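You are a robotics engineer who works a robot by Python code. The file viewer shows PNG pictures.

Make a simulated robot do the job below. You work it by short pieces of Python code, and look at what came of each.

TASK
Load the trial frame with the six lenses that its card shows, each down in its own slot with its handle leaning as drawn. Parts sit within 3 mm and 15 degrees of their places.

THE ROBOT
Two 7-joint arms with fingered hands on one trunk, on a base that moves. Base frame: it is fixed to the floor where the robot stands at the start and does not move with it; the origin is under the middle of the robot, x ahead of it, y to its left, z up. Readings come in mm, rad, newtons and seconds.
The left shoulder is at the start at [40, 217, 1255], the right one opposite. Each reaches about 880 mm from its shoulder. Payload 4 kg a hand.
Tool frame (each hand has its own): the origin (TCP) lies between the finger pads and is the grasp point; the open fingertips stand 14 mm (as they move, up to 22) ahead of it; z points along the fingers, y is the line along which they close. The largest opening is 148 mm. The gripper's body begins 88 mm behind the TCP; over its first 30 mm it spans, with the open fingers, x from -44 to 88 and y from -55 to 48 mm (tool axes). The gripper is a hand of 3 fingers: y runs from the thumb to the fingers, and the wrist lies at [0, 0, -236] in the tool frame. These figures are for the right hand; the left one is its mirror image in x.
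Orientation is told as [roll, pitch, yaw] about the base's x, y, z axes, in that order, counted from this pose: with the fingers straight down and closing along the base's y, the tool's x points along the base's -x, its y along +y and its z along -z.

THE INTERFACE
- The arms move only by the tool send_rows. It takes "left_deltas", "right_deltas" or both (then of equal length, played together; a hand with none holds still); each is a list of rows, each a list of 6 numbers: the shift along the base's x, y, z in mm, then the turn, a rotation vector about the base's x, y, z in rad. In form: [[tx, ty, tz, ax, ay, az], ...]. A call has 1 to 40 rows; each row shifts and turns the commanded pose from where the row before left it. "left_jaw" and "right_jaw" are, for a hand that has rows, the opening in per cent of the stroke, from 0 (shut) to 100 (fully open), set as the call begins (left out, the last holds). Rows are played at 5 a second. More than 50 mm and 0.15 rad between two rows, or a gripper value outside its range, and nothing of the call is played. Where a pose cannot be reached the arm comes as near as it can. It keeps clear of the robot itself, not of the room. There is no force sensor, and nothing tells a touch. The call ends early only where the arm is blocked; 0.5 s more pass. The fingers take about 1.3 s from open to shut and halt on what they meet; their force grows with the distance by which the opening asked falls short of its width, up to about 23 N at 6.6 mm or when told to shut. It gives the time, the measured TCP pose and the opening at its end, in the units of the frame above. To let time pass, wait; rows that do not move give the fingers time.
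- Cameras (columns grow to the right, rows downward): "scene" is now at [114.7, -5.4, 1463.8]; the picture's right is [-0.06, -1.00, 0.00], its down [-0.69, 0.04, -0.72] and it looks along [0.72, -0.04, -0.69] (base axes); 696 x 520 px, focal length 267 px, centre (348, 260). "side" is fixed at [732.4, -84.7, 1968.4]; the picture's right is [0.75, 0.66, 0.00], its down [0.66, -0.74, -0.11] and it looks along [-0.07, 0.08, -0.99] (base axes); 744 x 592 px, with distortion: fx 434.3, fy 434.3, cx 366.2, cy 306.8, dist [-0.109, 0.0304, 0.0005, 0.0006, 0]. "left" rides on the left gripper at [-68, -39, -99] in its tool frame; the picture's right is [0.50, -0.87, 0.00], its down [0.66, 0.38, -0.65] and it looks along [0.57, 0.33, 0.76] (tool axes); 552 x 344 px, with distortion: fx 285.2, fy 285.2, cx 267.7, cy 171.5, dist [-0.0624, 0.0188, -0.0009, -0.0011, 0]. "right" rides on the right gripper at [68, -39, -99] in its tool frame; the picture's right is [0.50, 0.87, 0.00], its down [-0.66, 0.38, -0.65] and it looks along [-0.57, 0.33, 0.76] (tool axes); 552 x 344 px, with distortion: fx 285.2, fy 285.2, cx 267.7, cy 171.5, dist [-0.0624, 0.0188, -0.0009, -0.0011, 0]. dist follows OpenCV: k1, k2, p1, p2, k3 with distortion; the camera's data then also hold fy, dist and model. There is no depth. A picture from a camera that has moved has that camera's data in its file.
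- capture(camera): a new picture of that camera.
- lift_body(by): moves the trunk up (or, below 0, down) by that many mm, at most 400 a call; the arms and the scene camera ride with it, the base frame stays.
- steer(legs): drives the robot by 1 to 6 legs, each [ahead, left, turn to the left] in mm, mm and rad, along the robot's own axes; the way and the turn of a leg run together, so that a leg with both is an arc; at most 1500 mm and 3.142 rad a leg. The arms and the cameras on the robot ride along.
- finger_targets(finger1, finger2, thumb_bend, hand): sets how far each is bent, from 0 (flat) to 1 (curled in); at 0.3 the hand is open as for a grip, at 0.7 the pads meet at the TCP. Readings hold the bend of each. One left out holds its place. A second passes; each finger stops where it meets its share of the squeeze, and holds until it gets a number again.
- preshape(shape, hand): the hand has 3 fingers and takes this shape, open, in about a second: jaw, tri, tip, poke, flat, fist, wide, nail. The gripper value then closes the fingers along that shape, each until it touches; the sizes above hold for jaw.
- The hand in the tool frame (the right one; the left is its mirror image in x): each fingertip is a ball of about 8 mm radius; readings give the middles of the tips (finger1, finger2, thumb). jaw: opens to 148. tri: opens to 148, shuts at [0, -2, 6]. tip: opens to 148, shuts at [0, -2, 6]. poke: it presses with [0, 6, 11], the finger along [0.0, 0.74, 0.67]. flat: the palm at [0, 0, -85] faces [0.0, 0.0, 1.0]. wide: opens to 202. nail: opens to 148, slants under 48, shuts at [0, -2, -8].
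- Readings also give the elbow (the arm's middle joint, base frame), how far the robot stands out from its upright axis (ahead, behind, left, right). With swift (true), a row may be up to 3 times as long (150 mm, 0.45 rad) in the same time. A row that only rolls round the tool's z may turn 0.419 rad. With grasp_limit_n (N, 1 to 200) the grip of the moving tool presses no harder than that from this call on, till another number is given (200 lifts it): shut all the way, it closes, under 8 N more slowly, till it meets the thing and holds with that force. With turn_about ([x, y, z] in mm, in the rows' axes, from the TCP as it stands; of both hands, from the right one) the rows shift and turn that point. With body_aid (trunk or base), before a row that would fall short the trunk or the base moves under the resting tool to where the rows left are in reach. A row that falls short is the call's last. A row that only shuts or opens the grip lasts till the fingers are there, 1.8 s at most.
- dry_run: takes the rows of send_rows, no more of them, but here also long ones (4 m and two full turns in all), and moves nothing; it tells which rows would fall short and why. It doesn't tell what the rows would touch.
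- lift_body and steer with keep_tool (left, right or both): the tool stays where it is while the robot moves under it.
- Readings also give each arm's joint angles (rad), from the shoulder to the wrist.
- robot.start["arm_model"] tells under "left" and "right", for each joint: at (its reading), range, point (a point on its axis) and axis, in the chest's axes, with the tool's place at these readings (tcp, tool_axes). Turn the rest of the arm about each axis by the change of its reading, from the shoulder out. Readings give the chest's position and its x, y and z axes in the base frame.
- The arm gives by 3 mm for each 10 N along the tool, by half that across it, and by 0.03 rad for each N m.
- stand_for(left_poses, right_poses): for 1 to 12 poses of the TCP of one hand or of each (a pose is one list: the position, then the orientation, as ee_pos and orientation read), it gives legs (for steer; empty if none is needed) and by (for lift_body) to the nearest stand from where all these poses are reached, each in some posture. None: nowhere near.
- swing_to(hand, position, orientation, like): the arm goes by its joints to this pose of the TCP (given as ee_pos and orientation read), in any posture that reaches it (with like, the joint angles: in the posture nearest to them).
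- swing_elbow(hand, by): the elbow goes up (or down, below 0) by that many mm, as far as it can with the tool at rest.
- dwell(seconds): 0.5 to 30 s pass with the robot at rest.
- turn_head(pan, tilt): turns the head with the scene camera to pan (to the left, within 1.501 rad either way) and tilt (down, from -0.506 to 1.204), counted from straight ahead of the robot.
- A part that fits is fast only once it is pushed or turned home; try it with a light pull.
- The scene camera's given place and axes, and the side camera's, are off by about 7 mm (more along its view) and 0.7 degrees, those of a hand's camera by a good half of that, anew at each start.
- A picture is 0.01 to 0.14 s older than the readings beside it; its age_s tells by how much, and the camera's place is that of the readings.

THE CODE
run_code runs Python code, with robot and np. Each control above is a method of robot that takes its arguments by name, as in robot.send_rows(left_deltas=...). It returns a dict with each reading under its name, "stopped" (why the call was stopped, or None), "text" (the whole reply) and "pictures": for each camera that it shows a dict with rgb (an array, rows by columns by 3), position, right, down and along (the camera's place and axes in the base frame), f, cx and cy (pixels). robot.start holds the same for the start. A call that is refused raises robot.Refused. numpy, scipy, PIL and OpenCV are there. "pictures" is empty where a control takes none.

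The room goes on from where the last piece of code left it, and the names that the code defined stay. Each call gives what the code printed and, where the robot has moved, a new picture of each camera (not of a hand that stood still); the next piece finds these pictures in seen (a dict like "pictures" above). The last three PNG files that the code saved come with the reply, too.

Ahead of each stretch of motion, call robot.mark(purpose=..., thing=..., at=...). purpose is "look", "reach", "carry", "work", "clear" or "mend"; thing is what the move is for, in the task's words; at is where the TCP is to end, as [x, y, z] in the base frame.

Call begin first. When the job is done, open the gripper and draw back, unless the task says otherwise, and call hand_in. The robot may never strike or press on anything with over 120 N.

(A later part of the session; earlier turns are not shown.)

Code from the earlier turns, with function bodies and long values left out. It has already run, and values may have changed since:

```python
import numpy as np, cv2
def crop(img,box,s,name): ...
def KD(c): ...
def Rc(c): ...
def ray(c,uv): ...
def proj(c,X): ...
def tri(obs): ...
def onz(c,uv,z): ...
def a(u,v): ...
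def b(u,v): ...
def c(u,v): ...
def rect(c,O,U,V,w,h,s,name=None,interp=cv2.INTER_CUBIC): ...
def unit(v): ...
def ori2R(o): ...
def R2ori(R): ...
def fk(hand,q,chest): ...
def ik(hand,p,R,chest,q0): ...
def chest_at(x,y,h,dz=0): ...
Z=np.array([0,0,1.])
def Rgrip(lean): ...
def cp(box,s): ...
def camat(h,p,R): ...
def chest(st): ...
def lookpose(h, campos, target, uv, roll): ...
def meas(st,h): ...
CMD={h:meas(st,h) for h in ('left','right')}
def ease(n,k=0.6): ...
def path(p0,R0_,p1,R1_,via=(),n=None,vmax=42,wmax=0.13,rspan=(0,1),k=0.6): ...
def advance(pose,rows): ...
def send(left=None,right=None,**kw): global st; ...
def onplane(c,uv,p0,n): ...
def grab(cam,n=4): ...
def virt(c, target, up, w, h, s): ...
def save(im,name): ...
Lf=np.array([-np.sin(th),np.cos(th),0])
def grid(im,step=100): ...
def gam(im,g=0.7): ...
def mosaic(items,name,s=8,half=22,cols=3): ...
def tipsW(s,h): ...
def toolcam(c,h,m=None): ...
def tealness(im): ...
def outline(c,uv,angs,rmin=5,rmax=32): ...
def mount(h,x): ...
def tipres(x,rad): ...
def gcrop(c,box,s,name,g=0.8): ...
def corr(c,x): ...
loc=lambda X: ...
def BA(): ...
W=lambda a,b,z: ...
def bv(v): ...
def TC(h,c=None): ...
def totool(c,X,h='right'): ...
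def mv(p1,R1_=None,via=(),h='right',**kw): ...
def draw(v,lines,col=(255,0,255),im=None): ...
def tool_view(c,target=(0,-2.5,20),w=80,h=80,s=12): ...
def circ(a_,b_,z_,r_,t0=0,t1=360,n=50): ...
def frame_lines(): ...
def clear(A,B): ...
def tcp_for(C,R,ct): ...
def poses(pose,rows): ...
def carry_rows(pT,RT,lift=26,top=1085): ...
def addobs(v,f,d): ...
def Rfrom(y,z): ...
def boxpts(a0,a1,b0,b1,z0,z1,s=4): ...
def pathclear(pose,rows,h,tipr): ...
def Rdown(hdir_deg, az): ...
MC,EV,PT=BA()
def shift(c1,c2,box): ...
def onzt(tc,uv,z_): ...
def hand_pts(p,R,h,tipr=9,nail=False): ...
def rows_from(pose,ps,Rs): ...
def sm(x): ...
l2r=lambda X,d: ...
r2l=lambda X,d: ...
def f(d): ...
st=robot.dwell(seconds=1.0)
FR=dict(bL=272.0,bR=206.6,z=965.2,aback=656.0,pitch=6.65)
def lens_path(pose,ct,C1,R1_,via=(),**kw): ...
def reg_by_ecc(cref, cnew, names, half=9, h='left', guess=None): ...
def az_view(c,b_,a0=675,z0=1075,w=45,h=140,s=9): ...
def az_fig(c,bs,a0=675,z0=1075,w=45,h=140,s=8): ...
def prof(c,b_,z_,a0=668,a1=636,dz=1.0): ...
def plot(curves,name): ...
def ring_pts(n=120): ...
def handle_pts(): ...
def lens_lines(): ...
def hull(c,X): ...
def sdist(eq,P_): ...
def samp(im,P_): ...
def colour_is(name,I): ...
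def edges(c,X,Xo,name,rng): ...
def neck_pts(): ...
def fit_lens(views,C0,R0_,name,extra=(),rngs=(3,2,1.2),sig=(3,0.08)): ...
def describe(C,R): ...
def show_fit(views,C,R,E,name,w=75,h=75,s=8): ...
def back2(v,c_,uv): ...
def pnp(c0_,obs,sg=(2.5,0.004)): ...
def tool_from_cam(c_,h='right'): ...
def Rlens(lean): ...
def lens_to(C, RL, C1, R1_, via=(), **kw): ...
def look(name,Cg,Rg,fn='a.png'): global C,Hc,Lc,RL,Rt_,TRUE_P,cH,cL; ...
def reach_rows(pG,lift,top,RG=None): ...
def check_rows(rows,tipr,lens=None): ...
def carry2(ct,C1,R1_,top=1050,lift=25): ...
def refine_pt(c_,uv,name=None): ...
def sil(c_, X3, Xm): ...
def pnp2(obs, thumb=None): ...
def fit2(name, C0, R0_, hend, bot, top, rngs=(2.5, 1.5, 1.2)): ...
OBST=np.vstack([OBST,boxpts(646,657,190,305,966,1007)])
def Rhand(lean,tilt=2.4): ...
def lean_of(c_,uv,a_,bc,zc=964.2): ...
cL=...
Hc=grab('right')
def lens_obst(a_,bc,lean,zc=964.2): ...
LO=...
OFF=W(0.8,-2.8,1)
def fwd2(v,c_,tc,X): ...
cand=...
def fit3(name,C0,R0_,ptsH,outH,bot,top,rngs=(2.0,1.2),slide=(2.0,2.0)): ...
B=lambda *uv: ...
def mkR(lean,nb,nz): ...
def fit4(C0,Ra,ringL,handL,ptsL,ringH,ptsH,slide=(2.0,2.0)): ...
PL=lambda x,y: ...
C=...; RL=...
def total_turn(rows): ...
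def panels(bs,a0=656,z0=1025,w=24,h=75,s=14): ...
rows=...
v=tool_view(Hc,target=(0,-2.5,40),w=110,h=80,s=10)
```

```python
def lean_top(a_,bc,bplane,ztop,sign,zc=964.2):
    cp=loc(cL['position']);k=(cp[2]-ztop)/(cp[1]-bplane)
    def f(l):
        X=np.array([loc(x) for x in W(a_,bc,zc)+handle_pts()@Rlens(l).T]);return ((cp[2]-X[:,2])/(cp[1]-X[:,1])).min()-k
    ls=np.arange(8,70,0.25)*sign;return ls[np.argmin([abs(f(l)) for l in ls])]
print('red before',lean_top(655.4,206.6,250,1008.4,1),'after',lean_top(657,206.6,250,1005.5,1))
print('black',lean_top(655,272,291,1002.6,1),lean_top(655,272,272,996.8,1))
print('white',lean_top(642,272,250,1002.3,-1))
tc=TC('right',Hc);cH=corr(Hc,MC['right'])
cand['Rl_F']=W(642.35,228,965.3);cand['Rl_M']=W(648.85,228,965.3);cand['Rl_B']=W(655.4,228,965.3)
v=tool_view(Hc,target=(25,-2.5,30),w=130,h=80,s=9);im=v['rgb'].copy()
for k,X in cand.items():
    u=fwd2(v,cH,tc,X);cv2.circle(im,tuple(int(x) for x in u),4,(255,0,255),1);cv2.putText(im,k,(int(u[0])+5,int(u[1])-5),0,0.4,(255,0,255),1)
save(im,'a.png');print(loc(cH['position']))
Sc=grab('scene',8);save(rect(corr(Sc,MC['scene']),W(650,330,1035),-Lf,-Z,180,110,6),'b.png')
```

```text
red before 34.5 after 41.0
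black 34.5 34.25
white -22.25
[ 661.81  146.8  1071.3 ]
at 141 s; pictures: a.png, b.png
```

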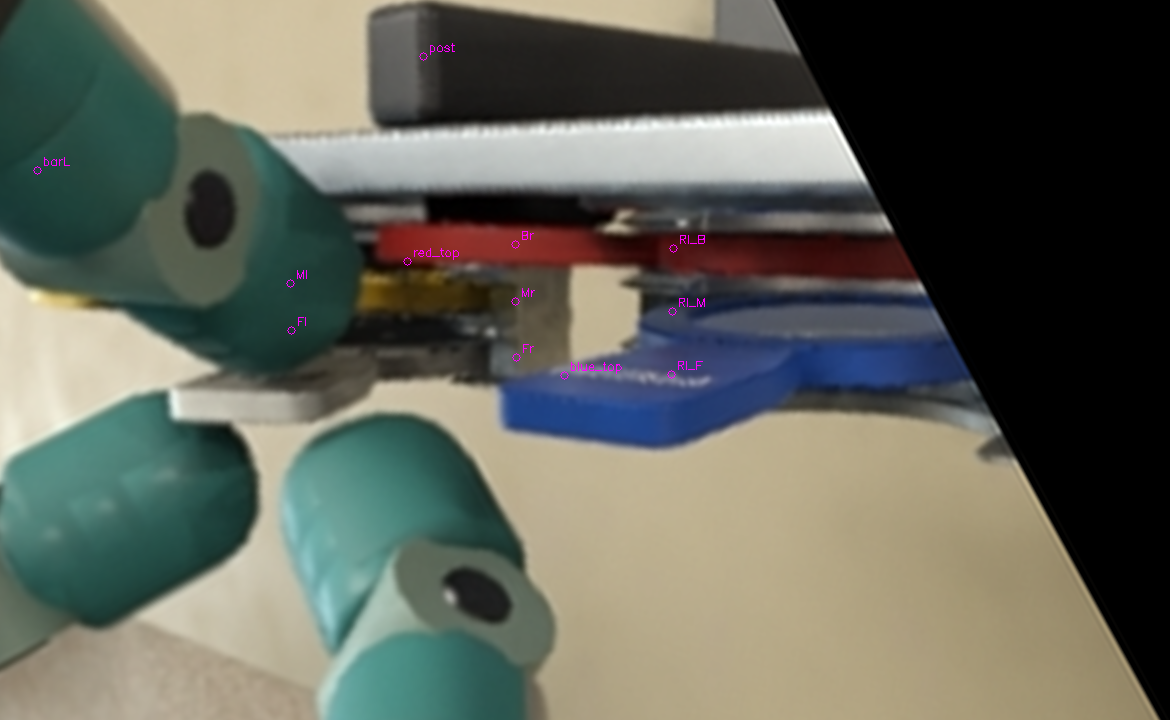

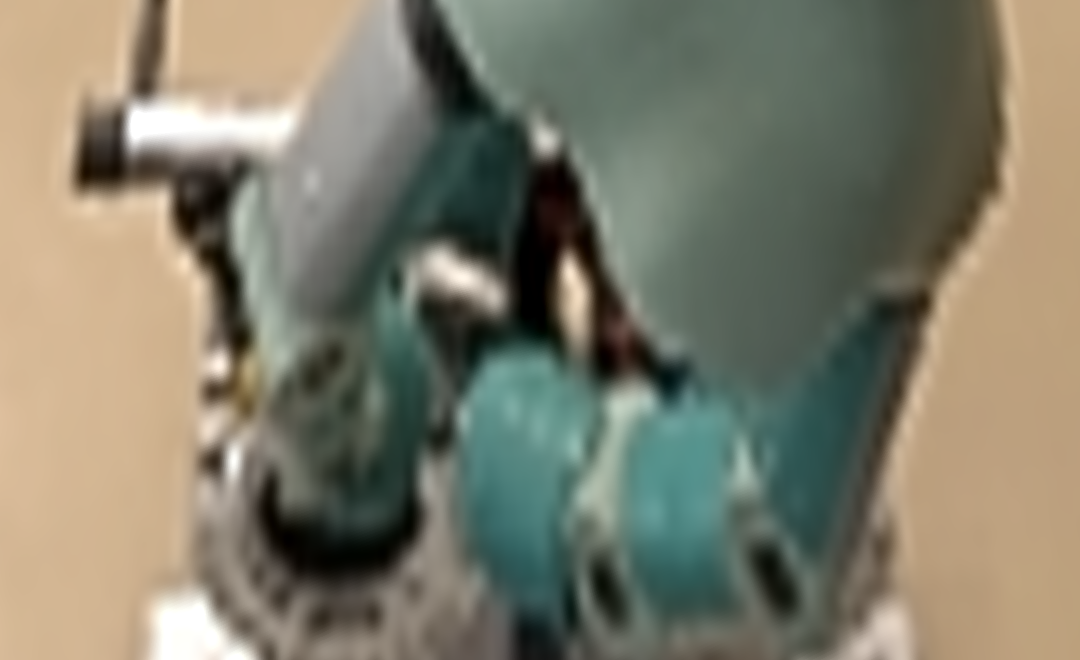

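```python
P_rel=CMD['right'][0].copy();print(loc(P_rel),st['right_bend'])
robot.mark(purpose='clear',thing='white PH lens',at=[float(x) for x in P_rel+[0,0,12]])
send(right=np.array([np.r_[W(0,0,k),0,0,0] for k in(3,5,4.5)]))
d=W(-4,-8.3,-4.2)
robot.mark(purpose='mend',thing='red lens handle',at=[float(x) for x in CMD['right'][0]+d])
send(right=np.array([np.r_[W(-2.5,-2,0),0,0,0],np.r_[W(-1.5,-3.3,-1),0,0,0],np.r_[W(0,-2.2,-2),0,0,0],np.r_[W(0,-0.8,-1.2),0,0,0]]),right_jaw=14)
look('red',None,None)
save(panels([272,255,235],a0=670,w=36,z0=1025,h=70,s=11),'a.png')
tc=TC('right',Hc);v=tool_view(Hc,target=(25,-2.5,30),w=130,h=80,s=9);save(v['rgb'],'b.png')
```

```text
[636.97 252.87 999.15] [0.67, 0.67, 0.67]
right t 141.5 pos [ 661.2  178.5 1012.7] err [-0.58  0.39  1.05] rot err deg [-0.14 -0.2   0.1 ] gap 12.3 tips [[11.9, 7.5, 6.3], [-12.3, 7.2, 6.3], [-0.8, -13.8, 6.7]] q [1.4, 0.604, -1.454, 2.262, -2.316, 1.571, 1.361]
right t 142.7 pos [ 657.2  170.8 1010.7] err [0.35 0.47 3.25] rot err deg [-0.26 -0.23  0.14] gap 20.4 tips [[14.6, 8.7, 6.8], [-17.0, 8.6, 5.9], [-0.2, -17.4, 5.7]] q [1.391, 0.627, -1.457, 2.283, -2.321, 1.567, 1.36]
reg 6 dx [-1.65 -1.04  0.26] deg [-0.08 -0.17  0.08] rms px 0.18
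at 143 s; pictures: scene, right, side, a.png, b.png
```

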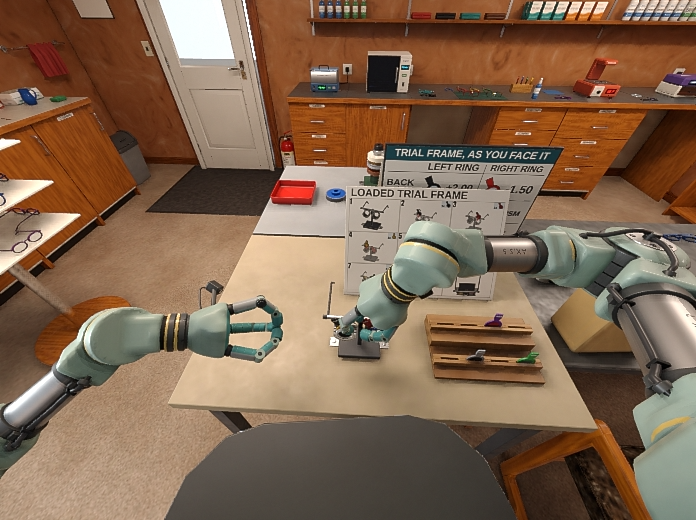

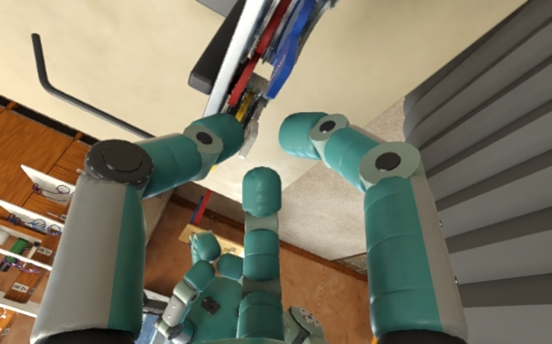

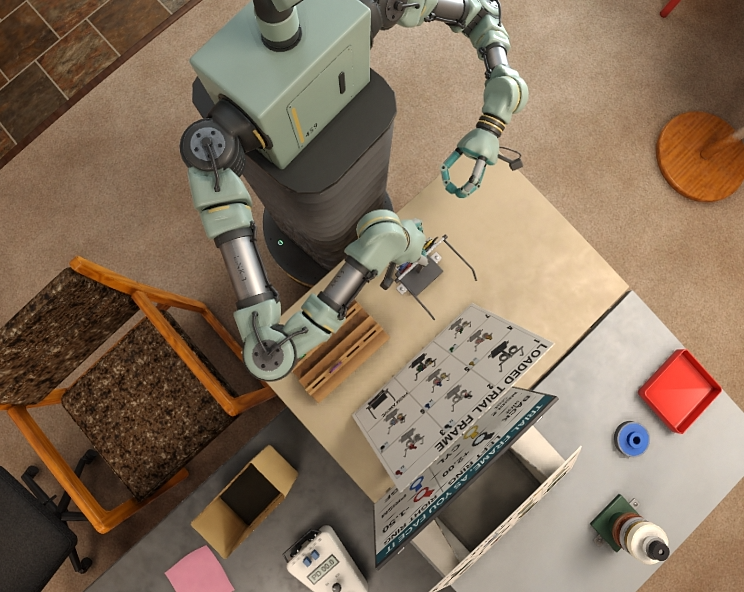

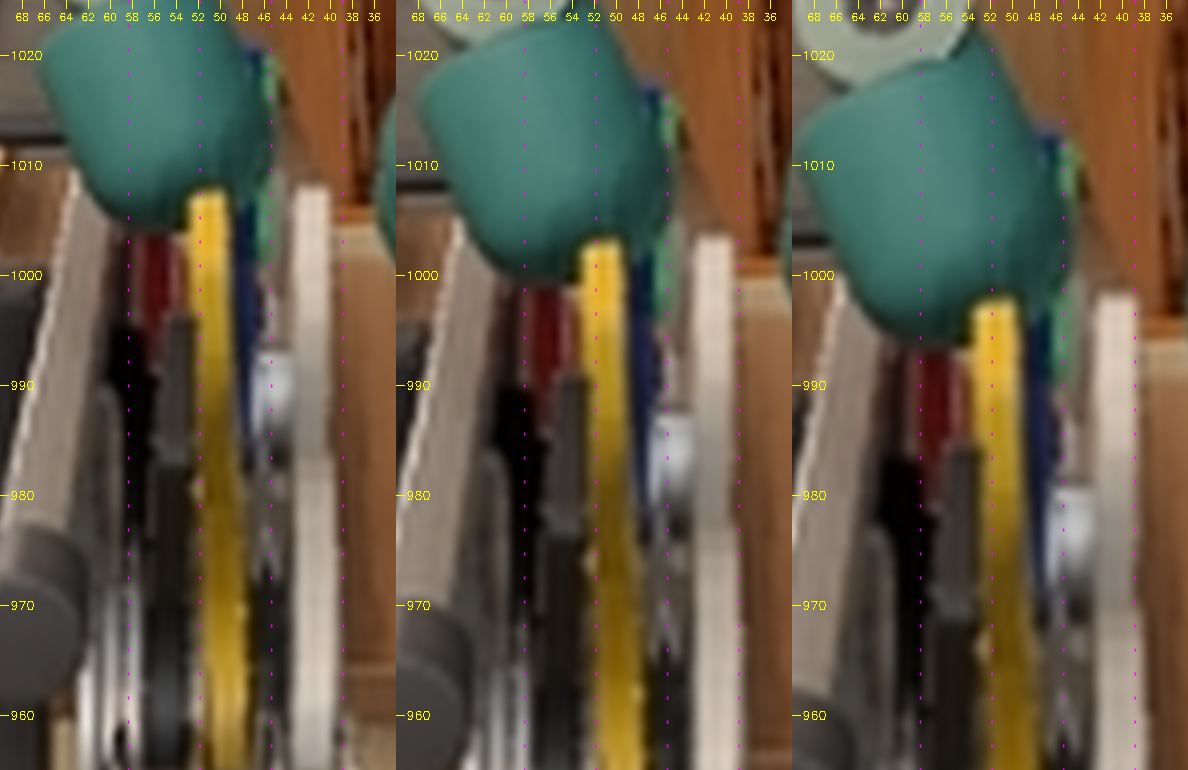

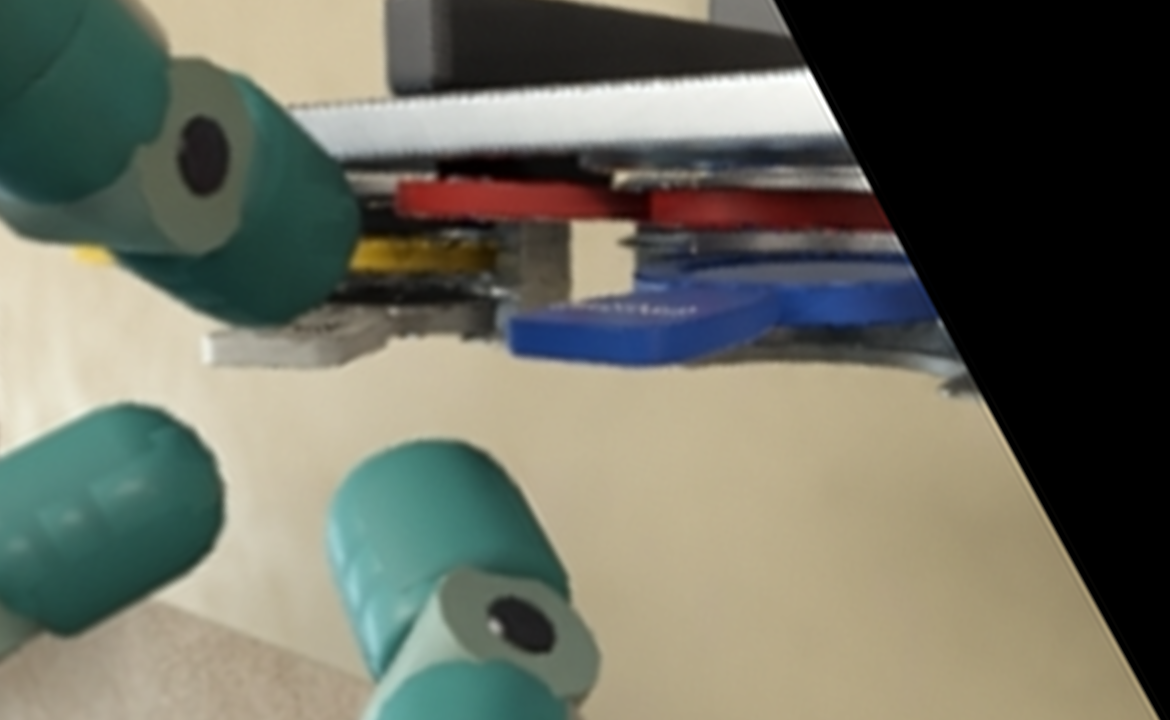

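```python
send(right=np.array([np.r_[W(0.6,-1.5,-2),0,0,0],np.r_[W(0.3,-1.1,-1.3),0,0,0],np.r_[W(0,-0.5,-0.5),0,0,0]]))
look('red',None,None)
save(panels([272,255,235],a0=670,w=36,z0=1025,h=70,s=11),'a.png')
tc=TC('right',Hc);v=tool_view(Hc,target=(25,-2.5,30),w=130,h=80,s=9);save(v['rgb'],'b.png');Hpress=Hc
```

```text
right t 143.6 pos [ 656.9  166.7 1006. ] err [-0.49 -0.44  2.35] rot err deg [-0.26 -0.23  0.14] gap 20.4 tips [[14.6, 8.7, 6.8], [-17.0, 8.6, 5.9], [-0.2, -17.4, 5.7]] q [1.382, 0.639, -1.461, 2.285, -2.325, 1.56, 1.353]
reg 6 dx [-1.65 -1.21  0.22] deg [-0.07 -0.18  0.08] rms px 0.25
at 144 s; pictures: scene, right, side, a.png, b.png
```

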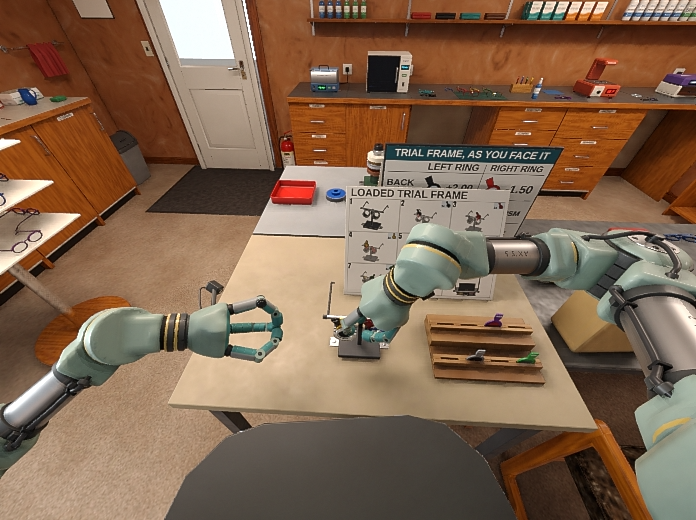

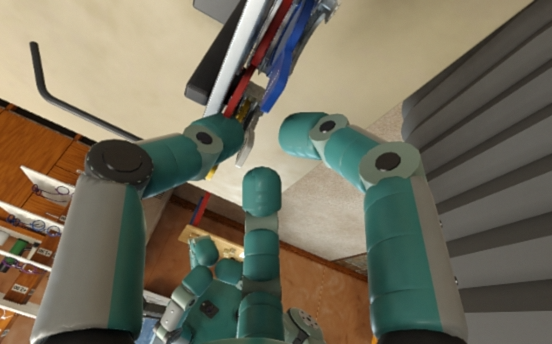

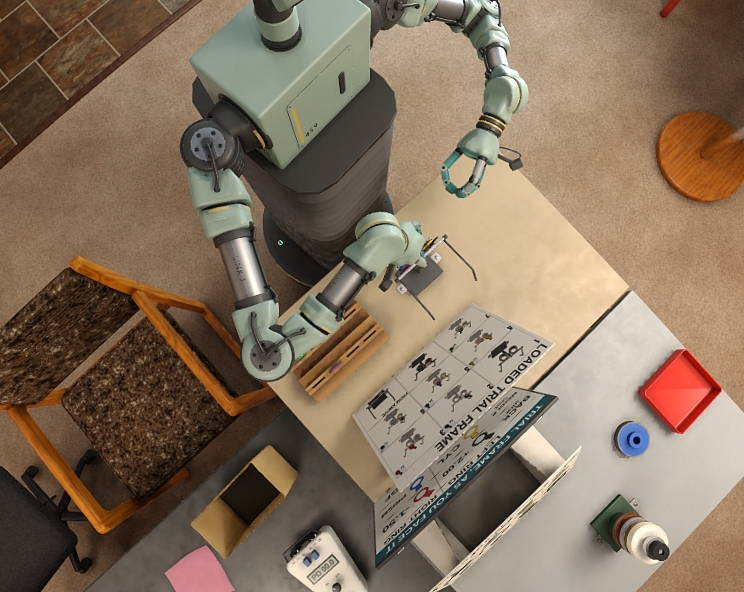

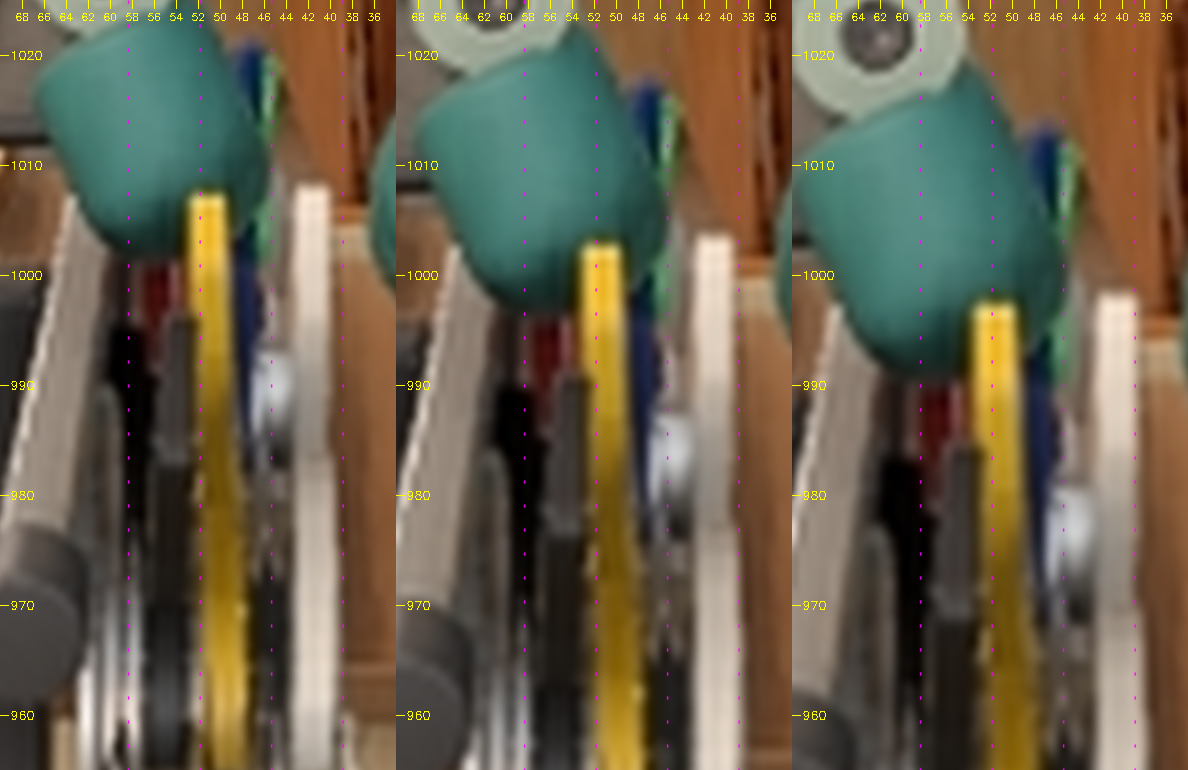

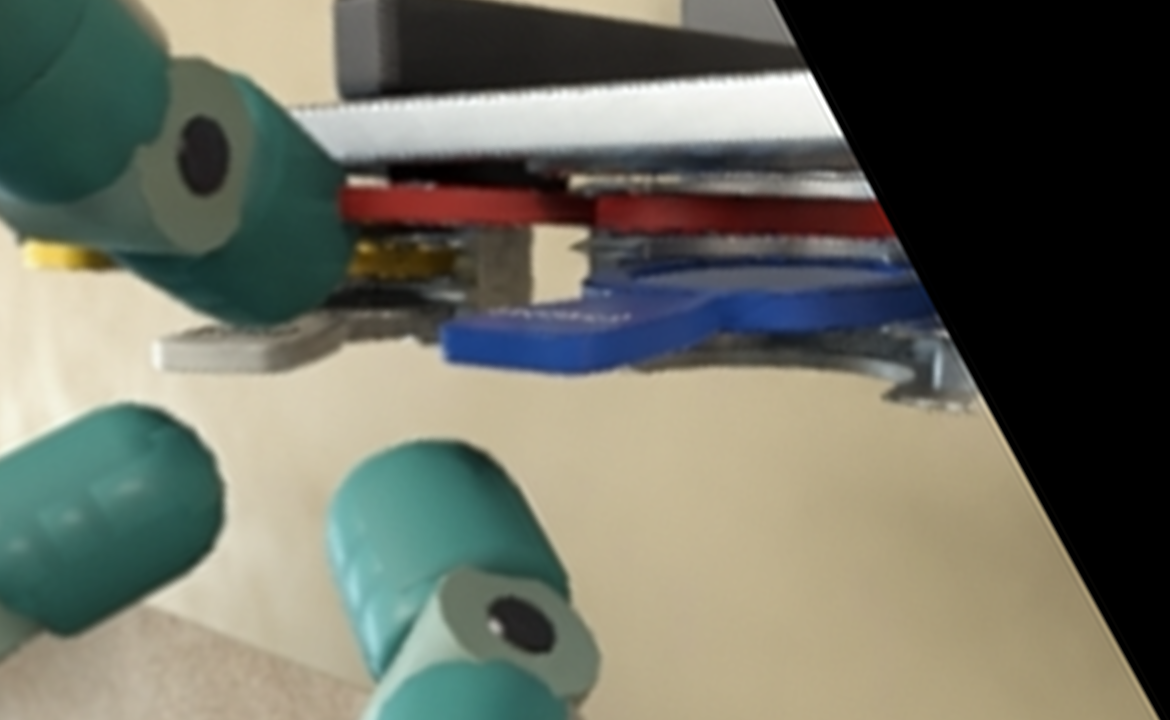

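```python
send(right=np.array([np.r_[W(0,-1.1,0.8),0,0,0],np.r_[W(0,-1.6,1.3),0,0,0],np.r_[W(0,-1.7,1.2),0,0,0],np.r_[W(0,-1.6,1.0),0,0,0],np.r_[W(0,-1.0,0.6),0,0,0]]))
look('red',None,None)
save(panels([272,255,235],a0=670,w=36,z0=1025,h=70,s=11),'a.png')
tc=TC('right',Hc);v=tool_view(Hc,target=(25,-2.5,30),w=130,h=80,s=9);save(v['rgb'],'b.png')
Sc=grab('scene',8);save(rect(corr(Sc,MC['scene']),W(650,330,1035),-Lf,-Z,180,110,6),'c.png')
```

```text
right t 144.9 pos [ 656.4  160.7 1009. ] err [-0.19  0.51  0.45] rot err deg [-0.26 -0.23  0.14] gap 19.5 tips [[14.6, 8.7, 6.8], [-17.0, 8.6, 5.9], [-0.2, -17.4, 5.7]] q [1.389, 0.66, -1.452, 2.292, -2.307, 1.559, 1.339]
reg 6 dx [-1.78 -1.1   0.23] deg [-0.12 -0.2   0.08] rms px 0.22
at 145 s; pictures: scene, right, side, a.png, b.png, c.png
```

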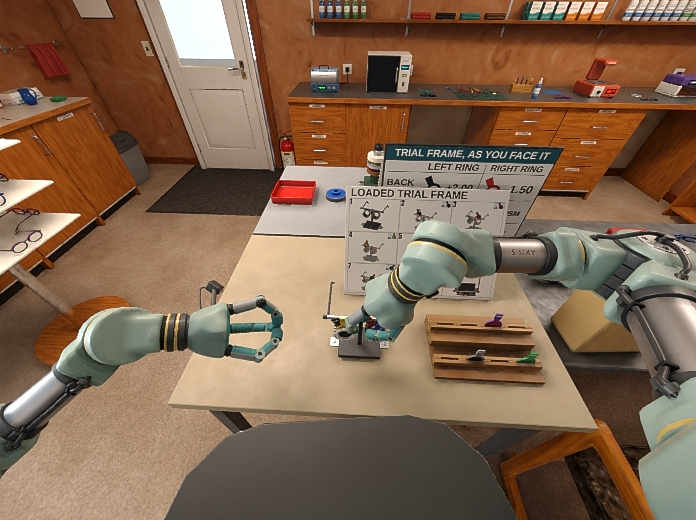

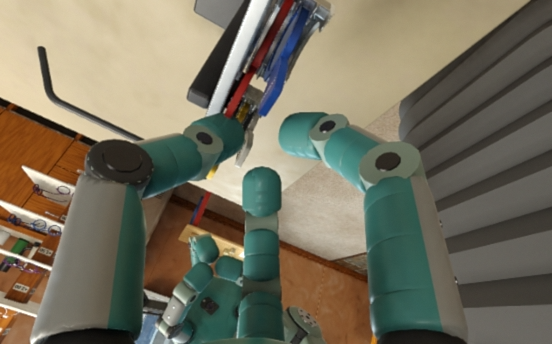

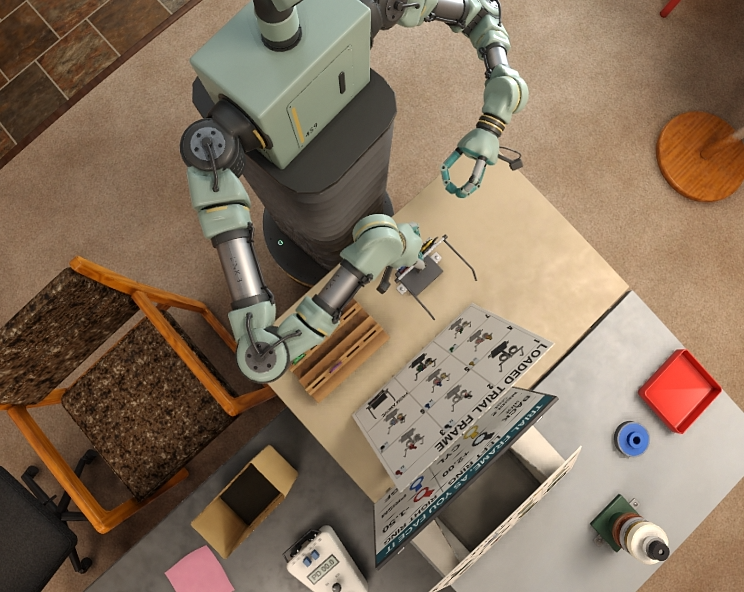

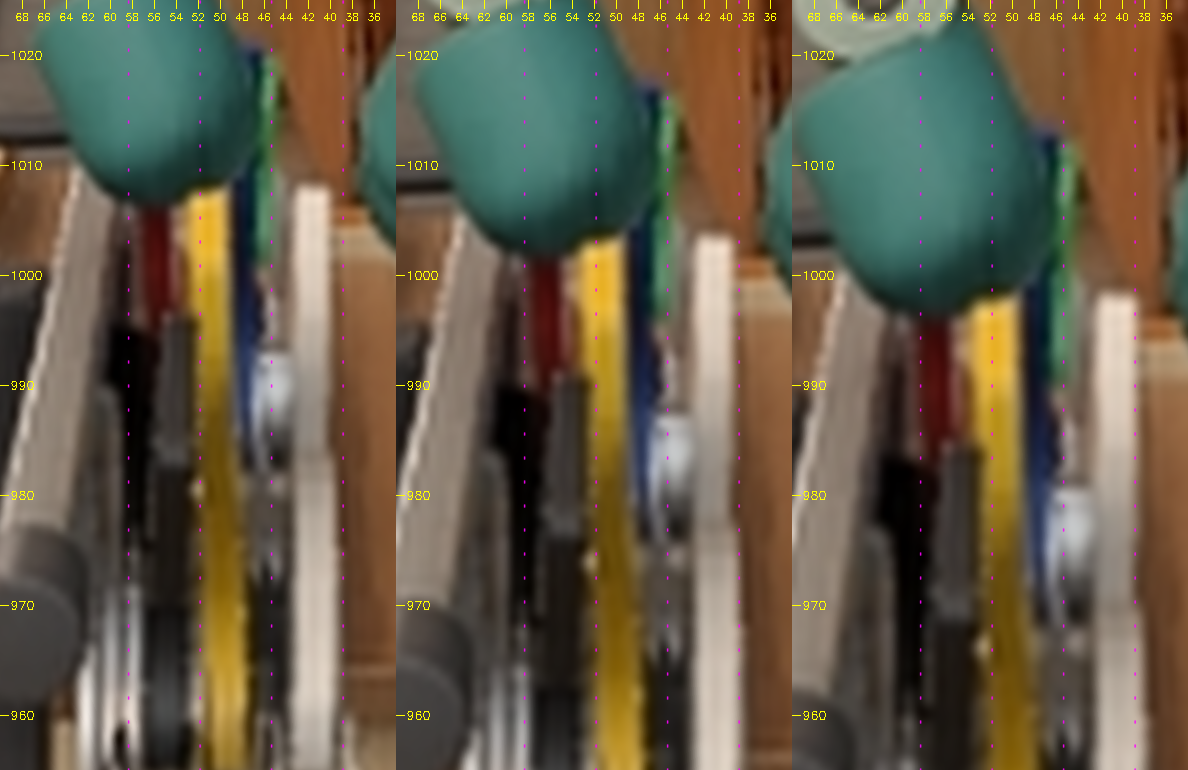

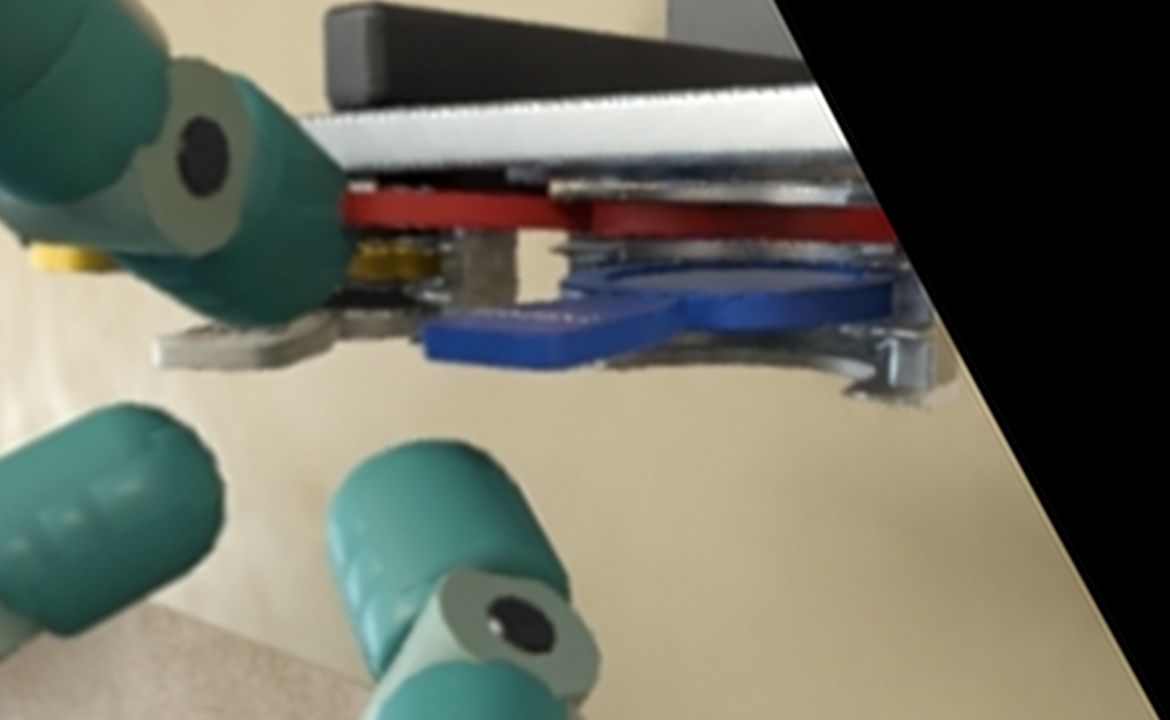

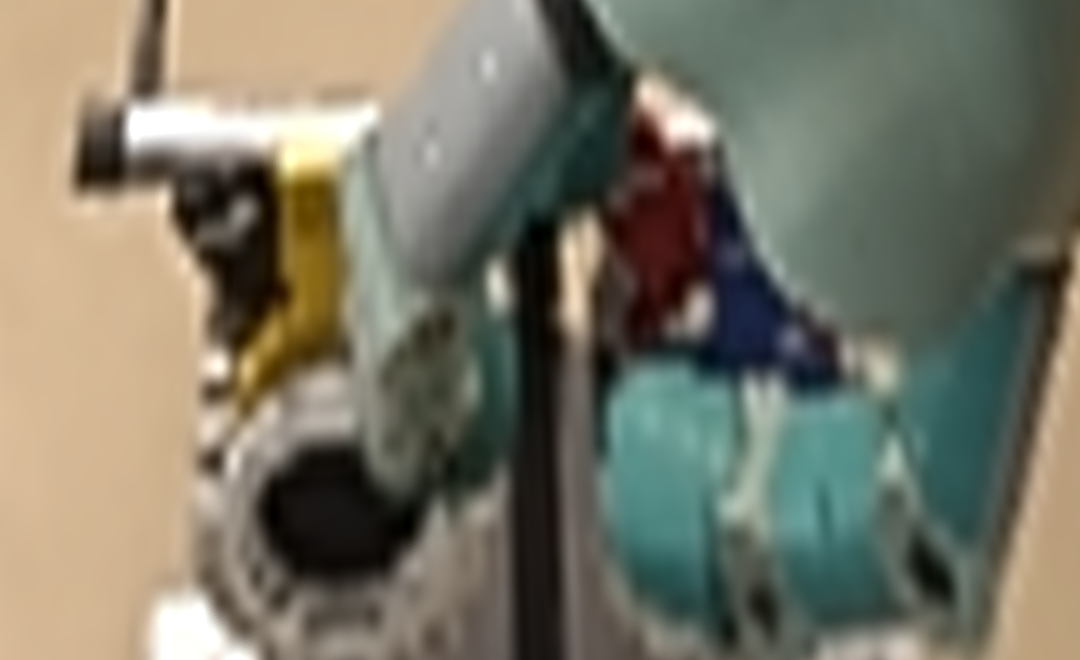

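```python
def junc(H_,xj,yj,xt,yt):
    c_=corr(H_,MC['right']);t_=TC('right',H_);v_=tool_view(H_,target=(25,-2.5,30),w=130,h=80,s=9)
    tip=W(658.6,206.6+20.5,969.5);du=np.array([xt,yt])-fwd2(v_,c_,t_,tip)
    ls=np.arange(15,60,0.25);e=[abs((fwd2(v_,c_,t_,W(656,206.6+19*np.sin(np.radians(l-18.4)),964.2+19*np.cos(np.radians(l-18.4))))+du)[0]-xj) for l in ls]
    return ls[np.argmin(e)],du.round(1)
print(junc(Hpress,597,212,570,182),junc(Hc,592,216,550,188))
# plan on to the green lens
pG=W(634.7,-131.5,927.4)
rows=reach_rows(pG,W(0,3,24),1055)
P_=poses(CMD['right'],rows);o_=W(0.8,-2.5,1)
LO['red']=lens_obst(657,206.6,33);LO['white']=lens_obst(641.5,272,-32);ALL=np.vstack(list(LO.values()))
print([round(clear(hand_pts(p+o_,R,'right',18),ALL)) for p,R in P_]);print(check_rows(rows,18),total_turn(rows));print([loc(p).round().tolist() for p,R in P_])
```

```text
(np.float64(37.75), array([-26.6,   8.2])) (np.float64(27.5), array([-27.3,  -4.9]))
[7, 20, 23, 28, 39, 59, 90, 128, 164, 196, 227, 252, 268, 272, 271, 270, 270, 270]
18 room [-1, 14, 23, 26, 33, 48, 69, 97, 93, 88, 80, 66, 45, 24, 9, 3, 2, 3]
left 117
every row is in reach
True 23.161383347589904
[[634.0, 236.0, 1017.0], [634.0, 237.0, 1033.0], [634.0, 225.0, 1041.0], [634.0, 201.0, 1045.0], [634.0, 171.0, 1047.0], [634.0, 136.0, 1048.0], [634.0, 96.0, 1048.0], [634.0, 54.0, 1046.0], [634.0, 11.0, 1041.0], [634.0, -31.0, 1034.0], [635.0, -69.0, 1024.0], [635.0, -101.0, 1009.0], [635.0, -123.0, 988.0], [635.0, -131.0, 966.0], [635.0, -132.0, 949.0], [635.0, -132.0, 939.0], [635.0, -132.0, 931.0], [635.0, -132.0, 927.0]]
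at 145 s; pictures: scene, side
```

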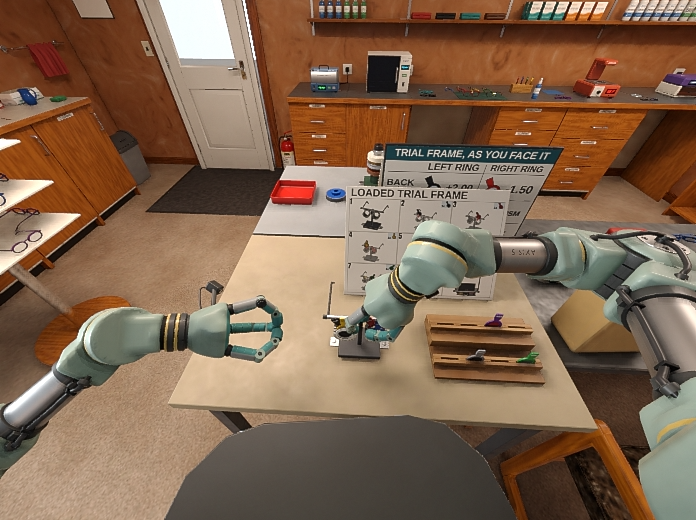

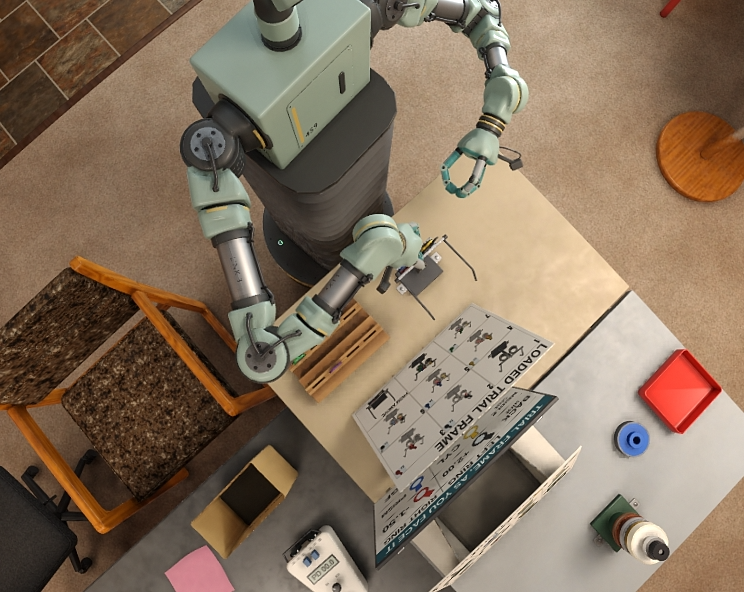

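```python
first=np.array([np.r_[W(0,1.8,3.5),0,0,0]])
keep=CMD['right'];CMD['right']=advance(keep,first)
rows=np.vstack([first,reach_rows(W(634.7,-131.5,927.0),W(0,1,22),1055)]);CMD['right']=keep
assert total_turn(rows)<25 and check_rows(rows,18)
robot.mark(purpose='reach',thing='green GF lens',at=[float(x) for x in W(634.7,-131.5,927.0)])
send(right=rows,right_jaw=14)
look('green',None,None)
tc=TC('right',Hc);v=tool_view(Hc,target=(0,-2.5,30),w=110,h=90,s=9);im=v['rgb'].copy()
ctool=dict(tc)
for X,col in(([0,-2.5,-2.5],(255,0,255)),([7.5,-2.5,-2.5],(255,0,255)),([-7.5,-2.5,-2.5],(255,0,255)),([0,-2.5,39.5],(255,255,0)),([19,-2.5,39.5],(255,255,0))):
    u=proj(v,np.array(X,float));cv2.circle(im,tuple(int(x) for x in u),4,col,1)
save(im,'a.png')
save(az_fig(cL,[272,228,207],z0=1030,h=85),'b.png')
Sc=grab('scene',8);save(rect(corr(Sc,MC['scene']),W(650,330,1035),-Lf,-Z,180,110,6),'c.png')
```

```text
19 room [-5, 2, 16, 24, 27, 34, 49, 69, 97, 93, 88, 79, 65, 45, 24, 9, 3, 2, 3]
left 116
every row is in reach
right t 149.5 pos [ 616.  -204.   928.4] err [ 0.58 -0.54  1.4 ] rot err deg [-0.04  0.18  0.13] gap 21.6 tips [[16.2, 9.1, 6.1], [-17.0, 8.6, 5.9], [0.2, -19.3, 6.2]] q [1.377, 1.389, -1.667, 2.075, -2.22, 1.597, 0.339]
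reg 6 dx [-2.53 -0.47  0.21] deg [-0.02 -0.17  0.19] rms px 0.15
at 149 s; pictures: scene, right, side, a.png, b.png, c.png
```

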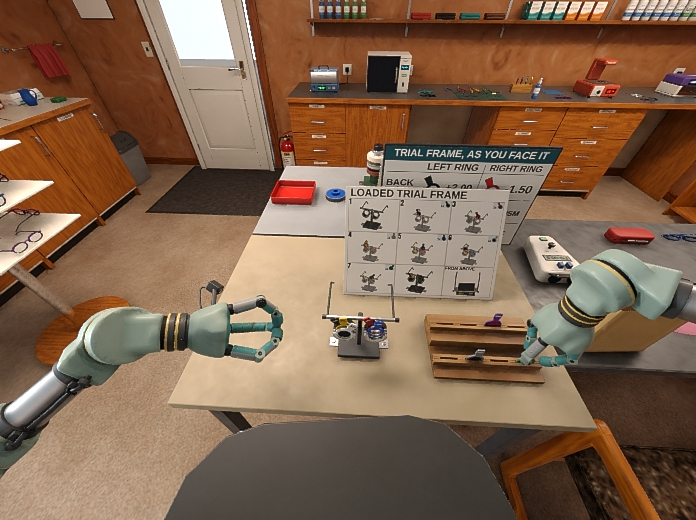

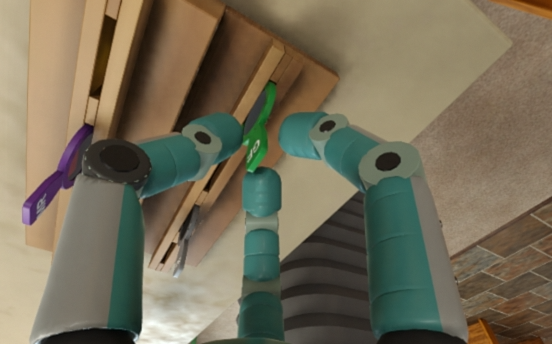

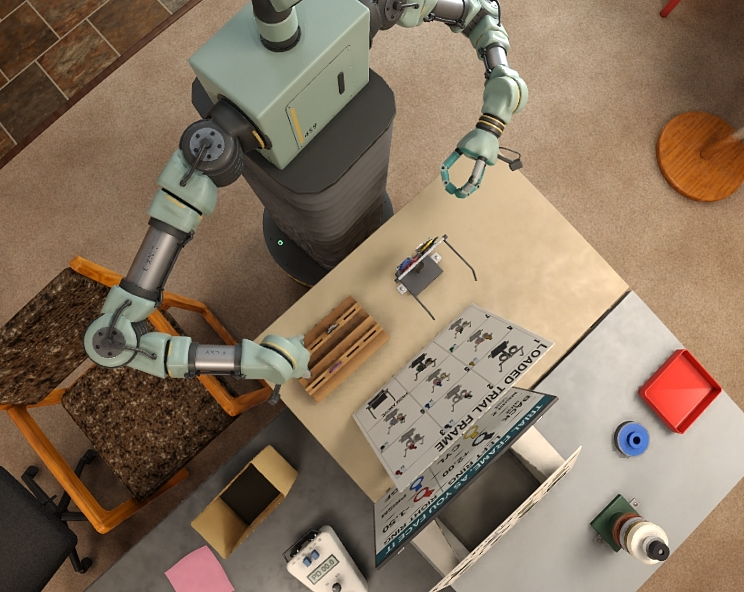

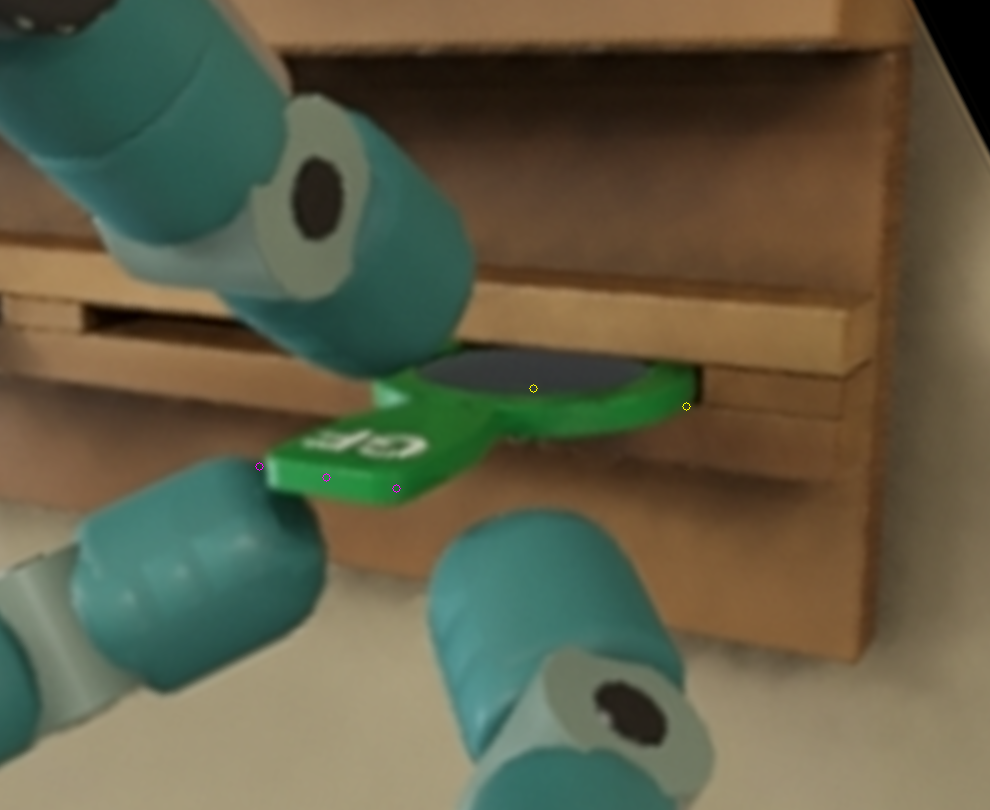

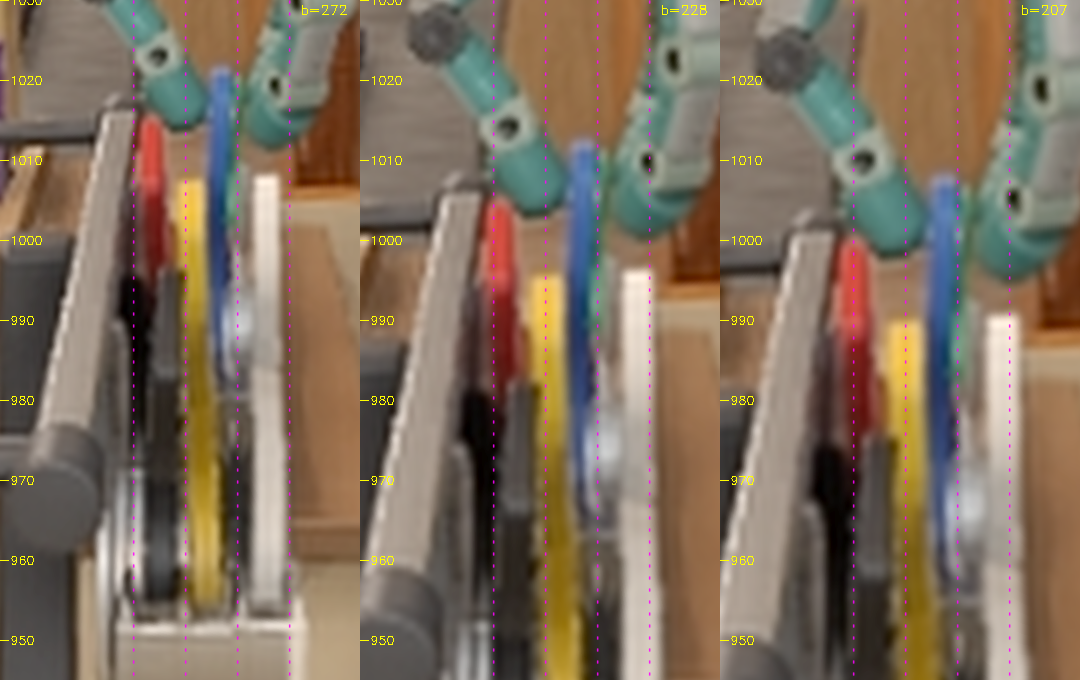

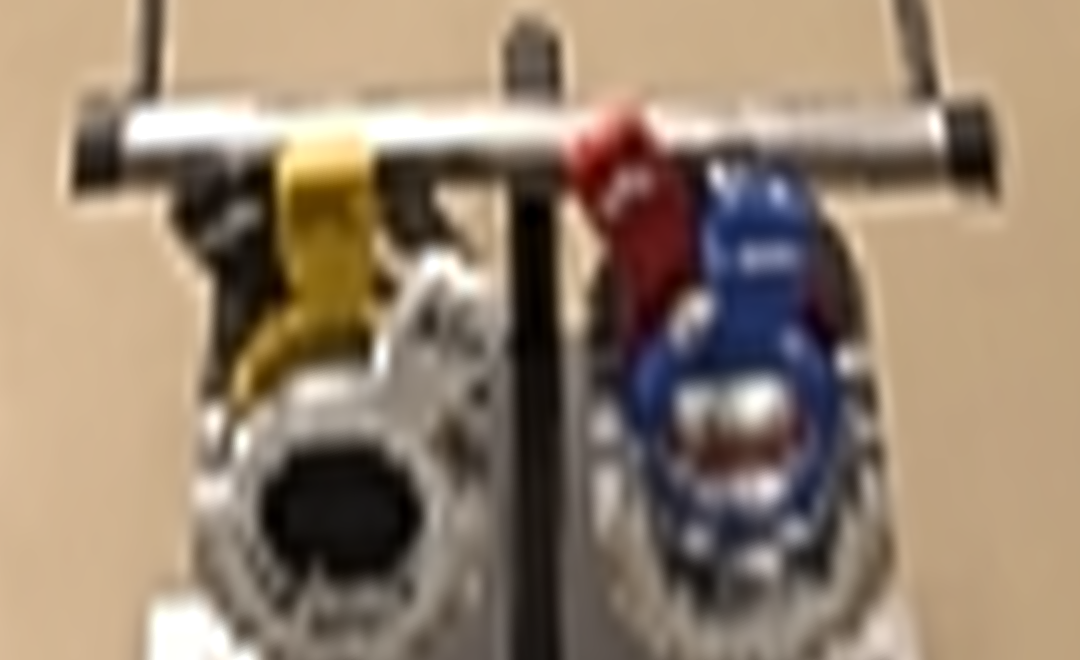

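```python
print('red',lean_top(657.5,206.6,228,1005.2,1))
send(right=np.array([np.r_[W(0.5,0,-0.8),0,0,0]]),right_jaw=0,grasp_limit_n=6)
Hc=grab('right');v=tool_view(Hc,target=(0,-2.5,30),w=110,h=90,s=9);save(v['rgb'],'a.png')
LO['red']=lens_obst(657.5,206.6,28);LO['blue']=lens_obst(647.5,206.6,-4);ALL=np.vstack(list(LO.values()))
ct=np.array([-0.5,-0.8,40.2])
for lean in(-32,-34,-36,-38):
    R=Rhand(lean);p=W(642.35,206.6,967.5)-R@ct;H=hand_pts(p,R,'right',11)
    print(lean,{k:round(float(clear(H,v_)),1) for k,v_ in LO.items()},round(clear(H[54:],OBST),1))
C1=W(637.0,206.0,996)
rows=carry2(ct,C1-OFF,Rhand(-35),1035)
P_=poses(CMD['right'],rows)
print([round(clear(np.array([[*(p+OFF+R@(ct+np.array([17.35*np.sin(t),0,17.35*np.cos(t)]))),1.65] for t in np.linspace(0,6.3,60)]),ALL)) for p,R in P_])
print([round(clear(hand_pts(p+OFF,R,'right',11),ALL)) for p,R in P_])
print([np.round(loc(p+OFF+R@ct)).tolist() for p,R in P_]);print(check_rows(rows,11,ct),total_turn(rows))
```

```text
red 29.75
right t 150.9 pos [ 615.1 -205.4  929.4] err [-0.82 -1.88  3.2 ] rot err deg [-0.04  0.18  0.13] gap 3.8 tips [[7.4, 4.0, 5.2], [-6.2, 4.4, 5.6], [-0.2, -10.3, 5.9]] q [1.375, 1.389, -1.667, 2.073, -2.22, 1.595, 0.337]
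-32 {'black': 60.1, 'red': 11.4, 'yellow': 58.5, 'blue': 1.0, 'white': 40.2} 61.3
-34 {'black': 61.0, 'red': 11.3, 'yellow': 59.4, 'blue': 2.0, 'white': 41.3} 60.3
-36 {'black': 61.8, 'red': 11.3, 'yellow': 60.2, 'blue': 3.0, 'white': 42.4} 59.1
-38 {'black': 62.6, 'red': 11.2, 'yellow': 61.1, 'blue': 3.6, 'white': 43.5} 57.8
[310, 309, 307, 305, 303, 301, 297, 285, 263, 235, 206, 175, 142, 111, 81, 54, 30, 11, 6, 7, 6]
[274, 275, 275, 277, 279, 281, 282, 273, 257, 239, 218, 193, 165, 137, 112, 90, 70, 53, 38, 24, 14]
[[637.0, -134.0, 892.0], [637.0, -134.0, 901.0], [637.0, -134.0, 912.0], [637.0, -134.0, 923.0], [637.0, -134.0, 937.0], [637.0, -132.0, 956.0], [637.0, -128.0, 978.0], [637.0, -114.0, 1000.0], [637.0, -90.0, 1015.0], [637.0, -60.0, 1023.0], [637.0, -28.0, 1028.0], [637.0, 5.0, 1030.0], [637.0, 38.0, 1032.0], [637.0, 70.0, 1032.0], [637.0, 101.0, 1031.0], [637.0, 129.0, 1030.0], [637.0, 155.0, 1027.0], [637.0, 177.0, 1023.0], [637.0, 195.0, 1017.0], [637.0, 205.0, 1006.0], [637.0, 206.0, 996.0]]
21 room [-17, -18, -17, -17, -12, 6, 28, 50, 65, 73, 78, 80, 82, 77, 51, 31, 20, 3, -5, -9, -9]
left 166
every row is in reach
True 35.07962023538481
at 151 s; pictures: scene, right, side, a.png
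```

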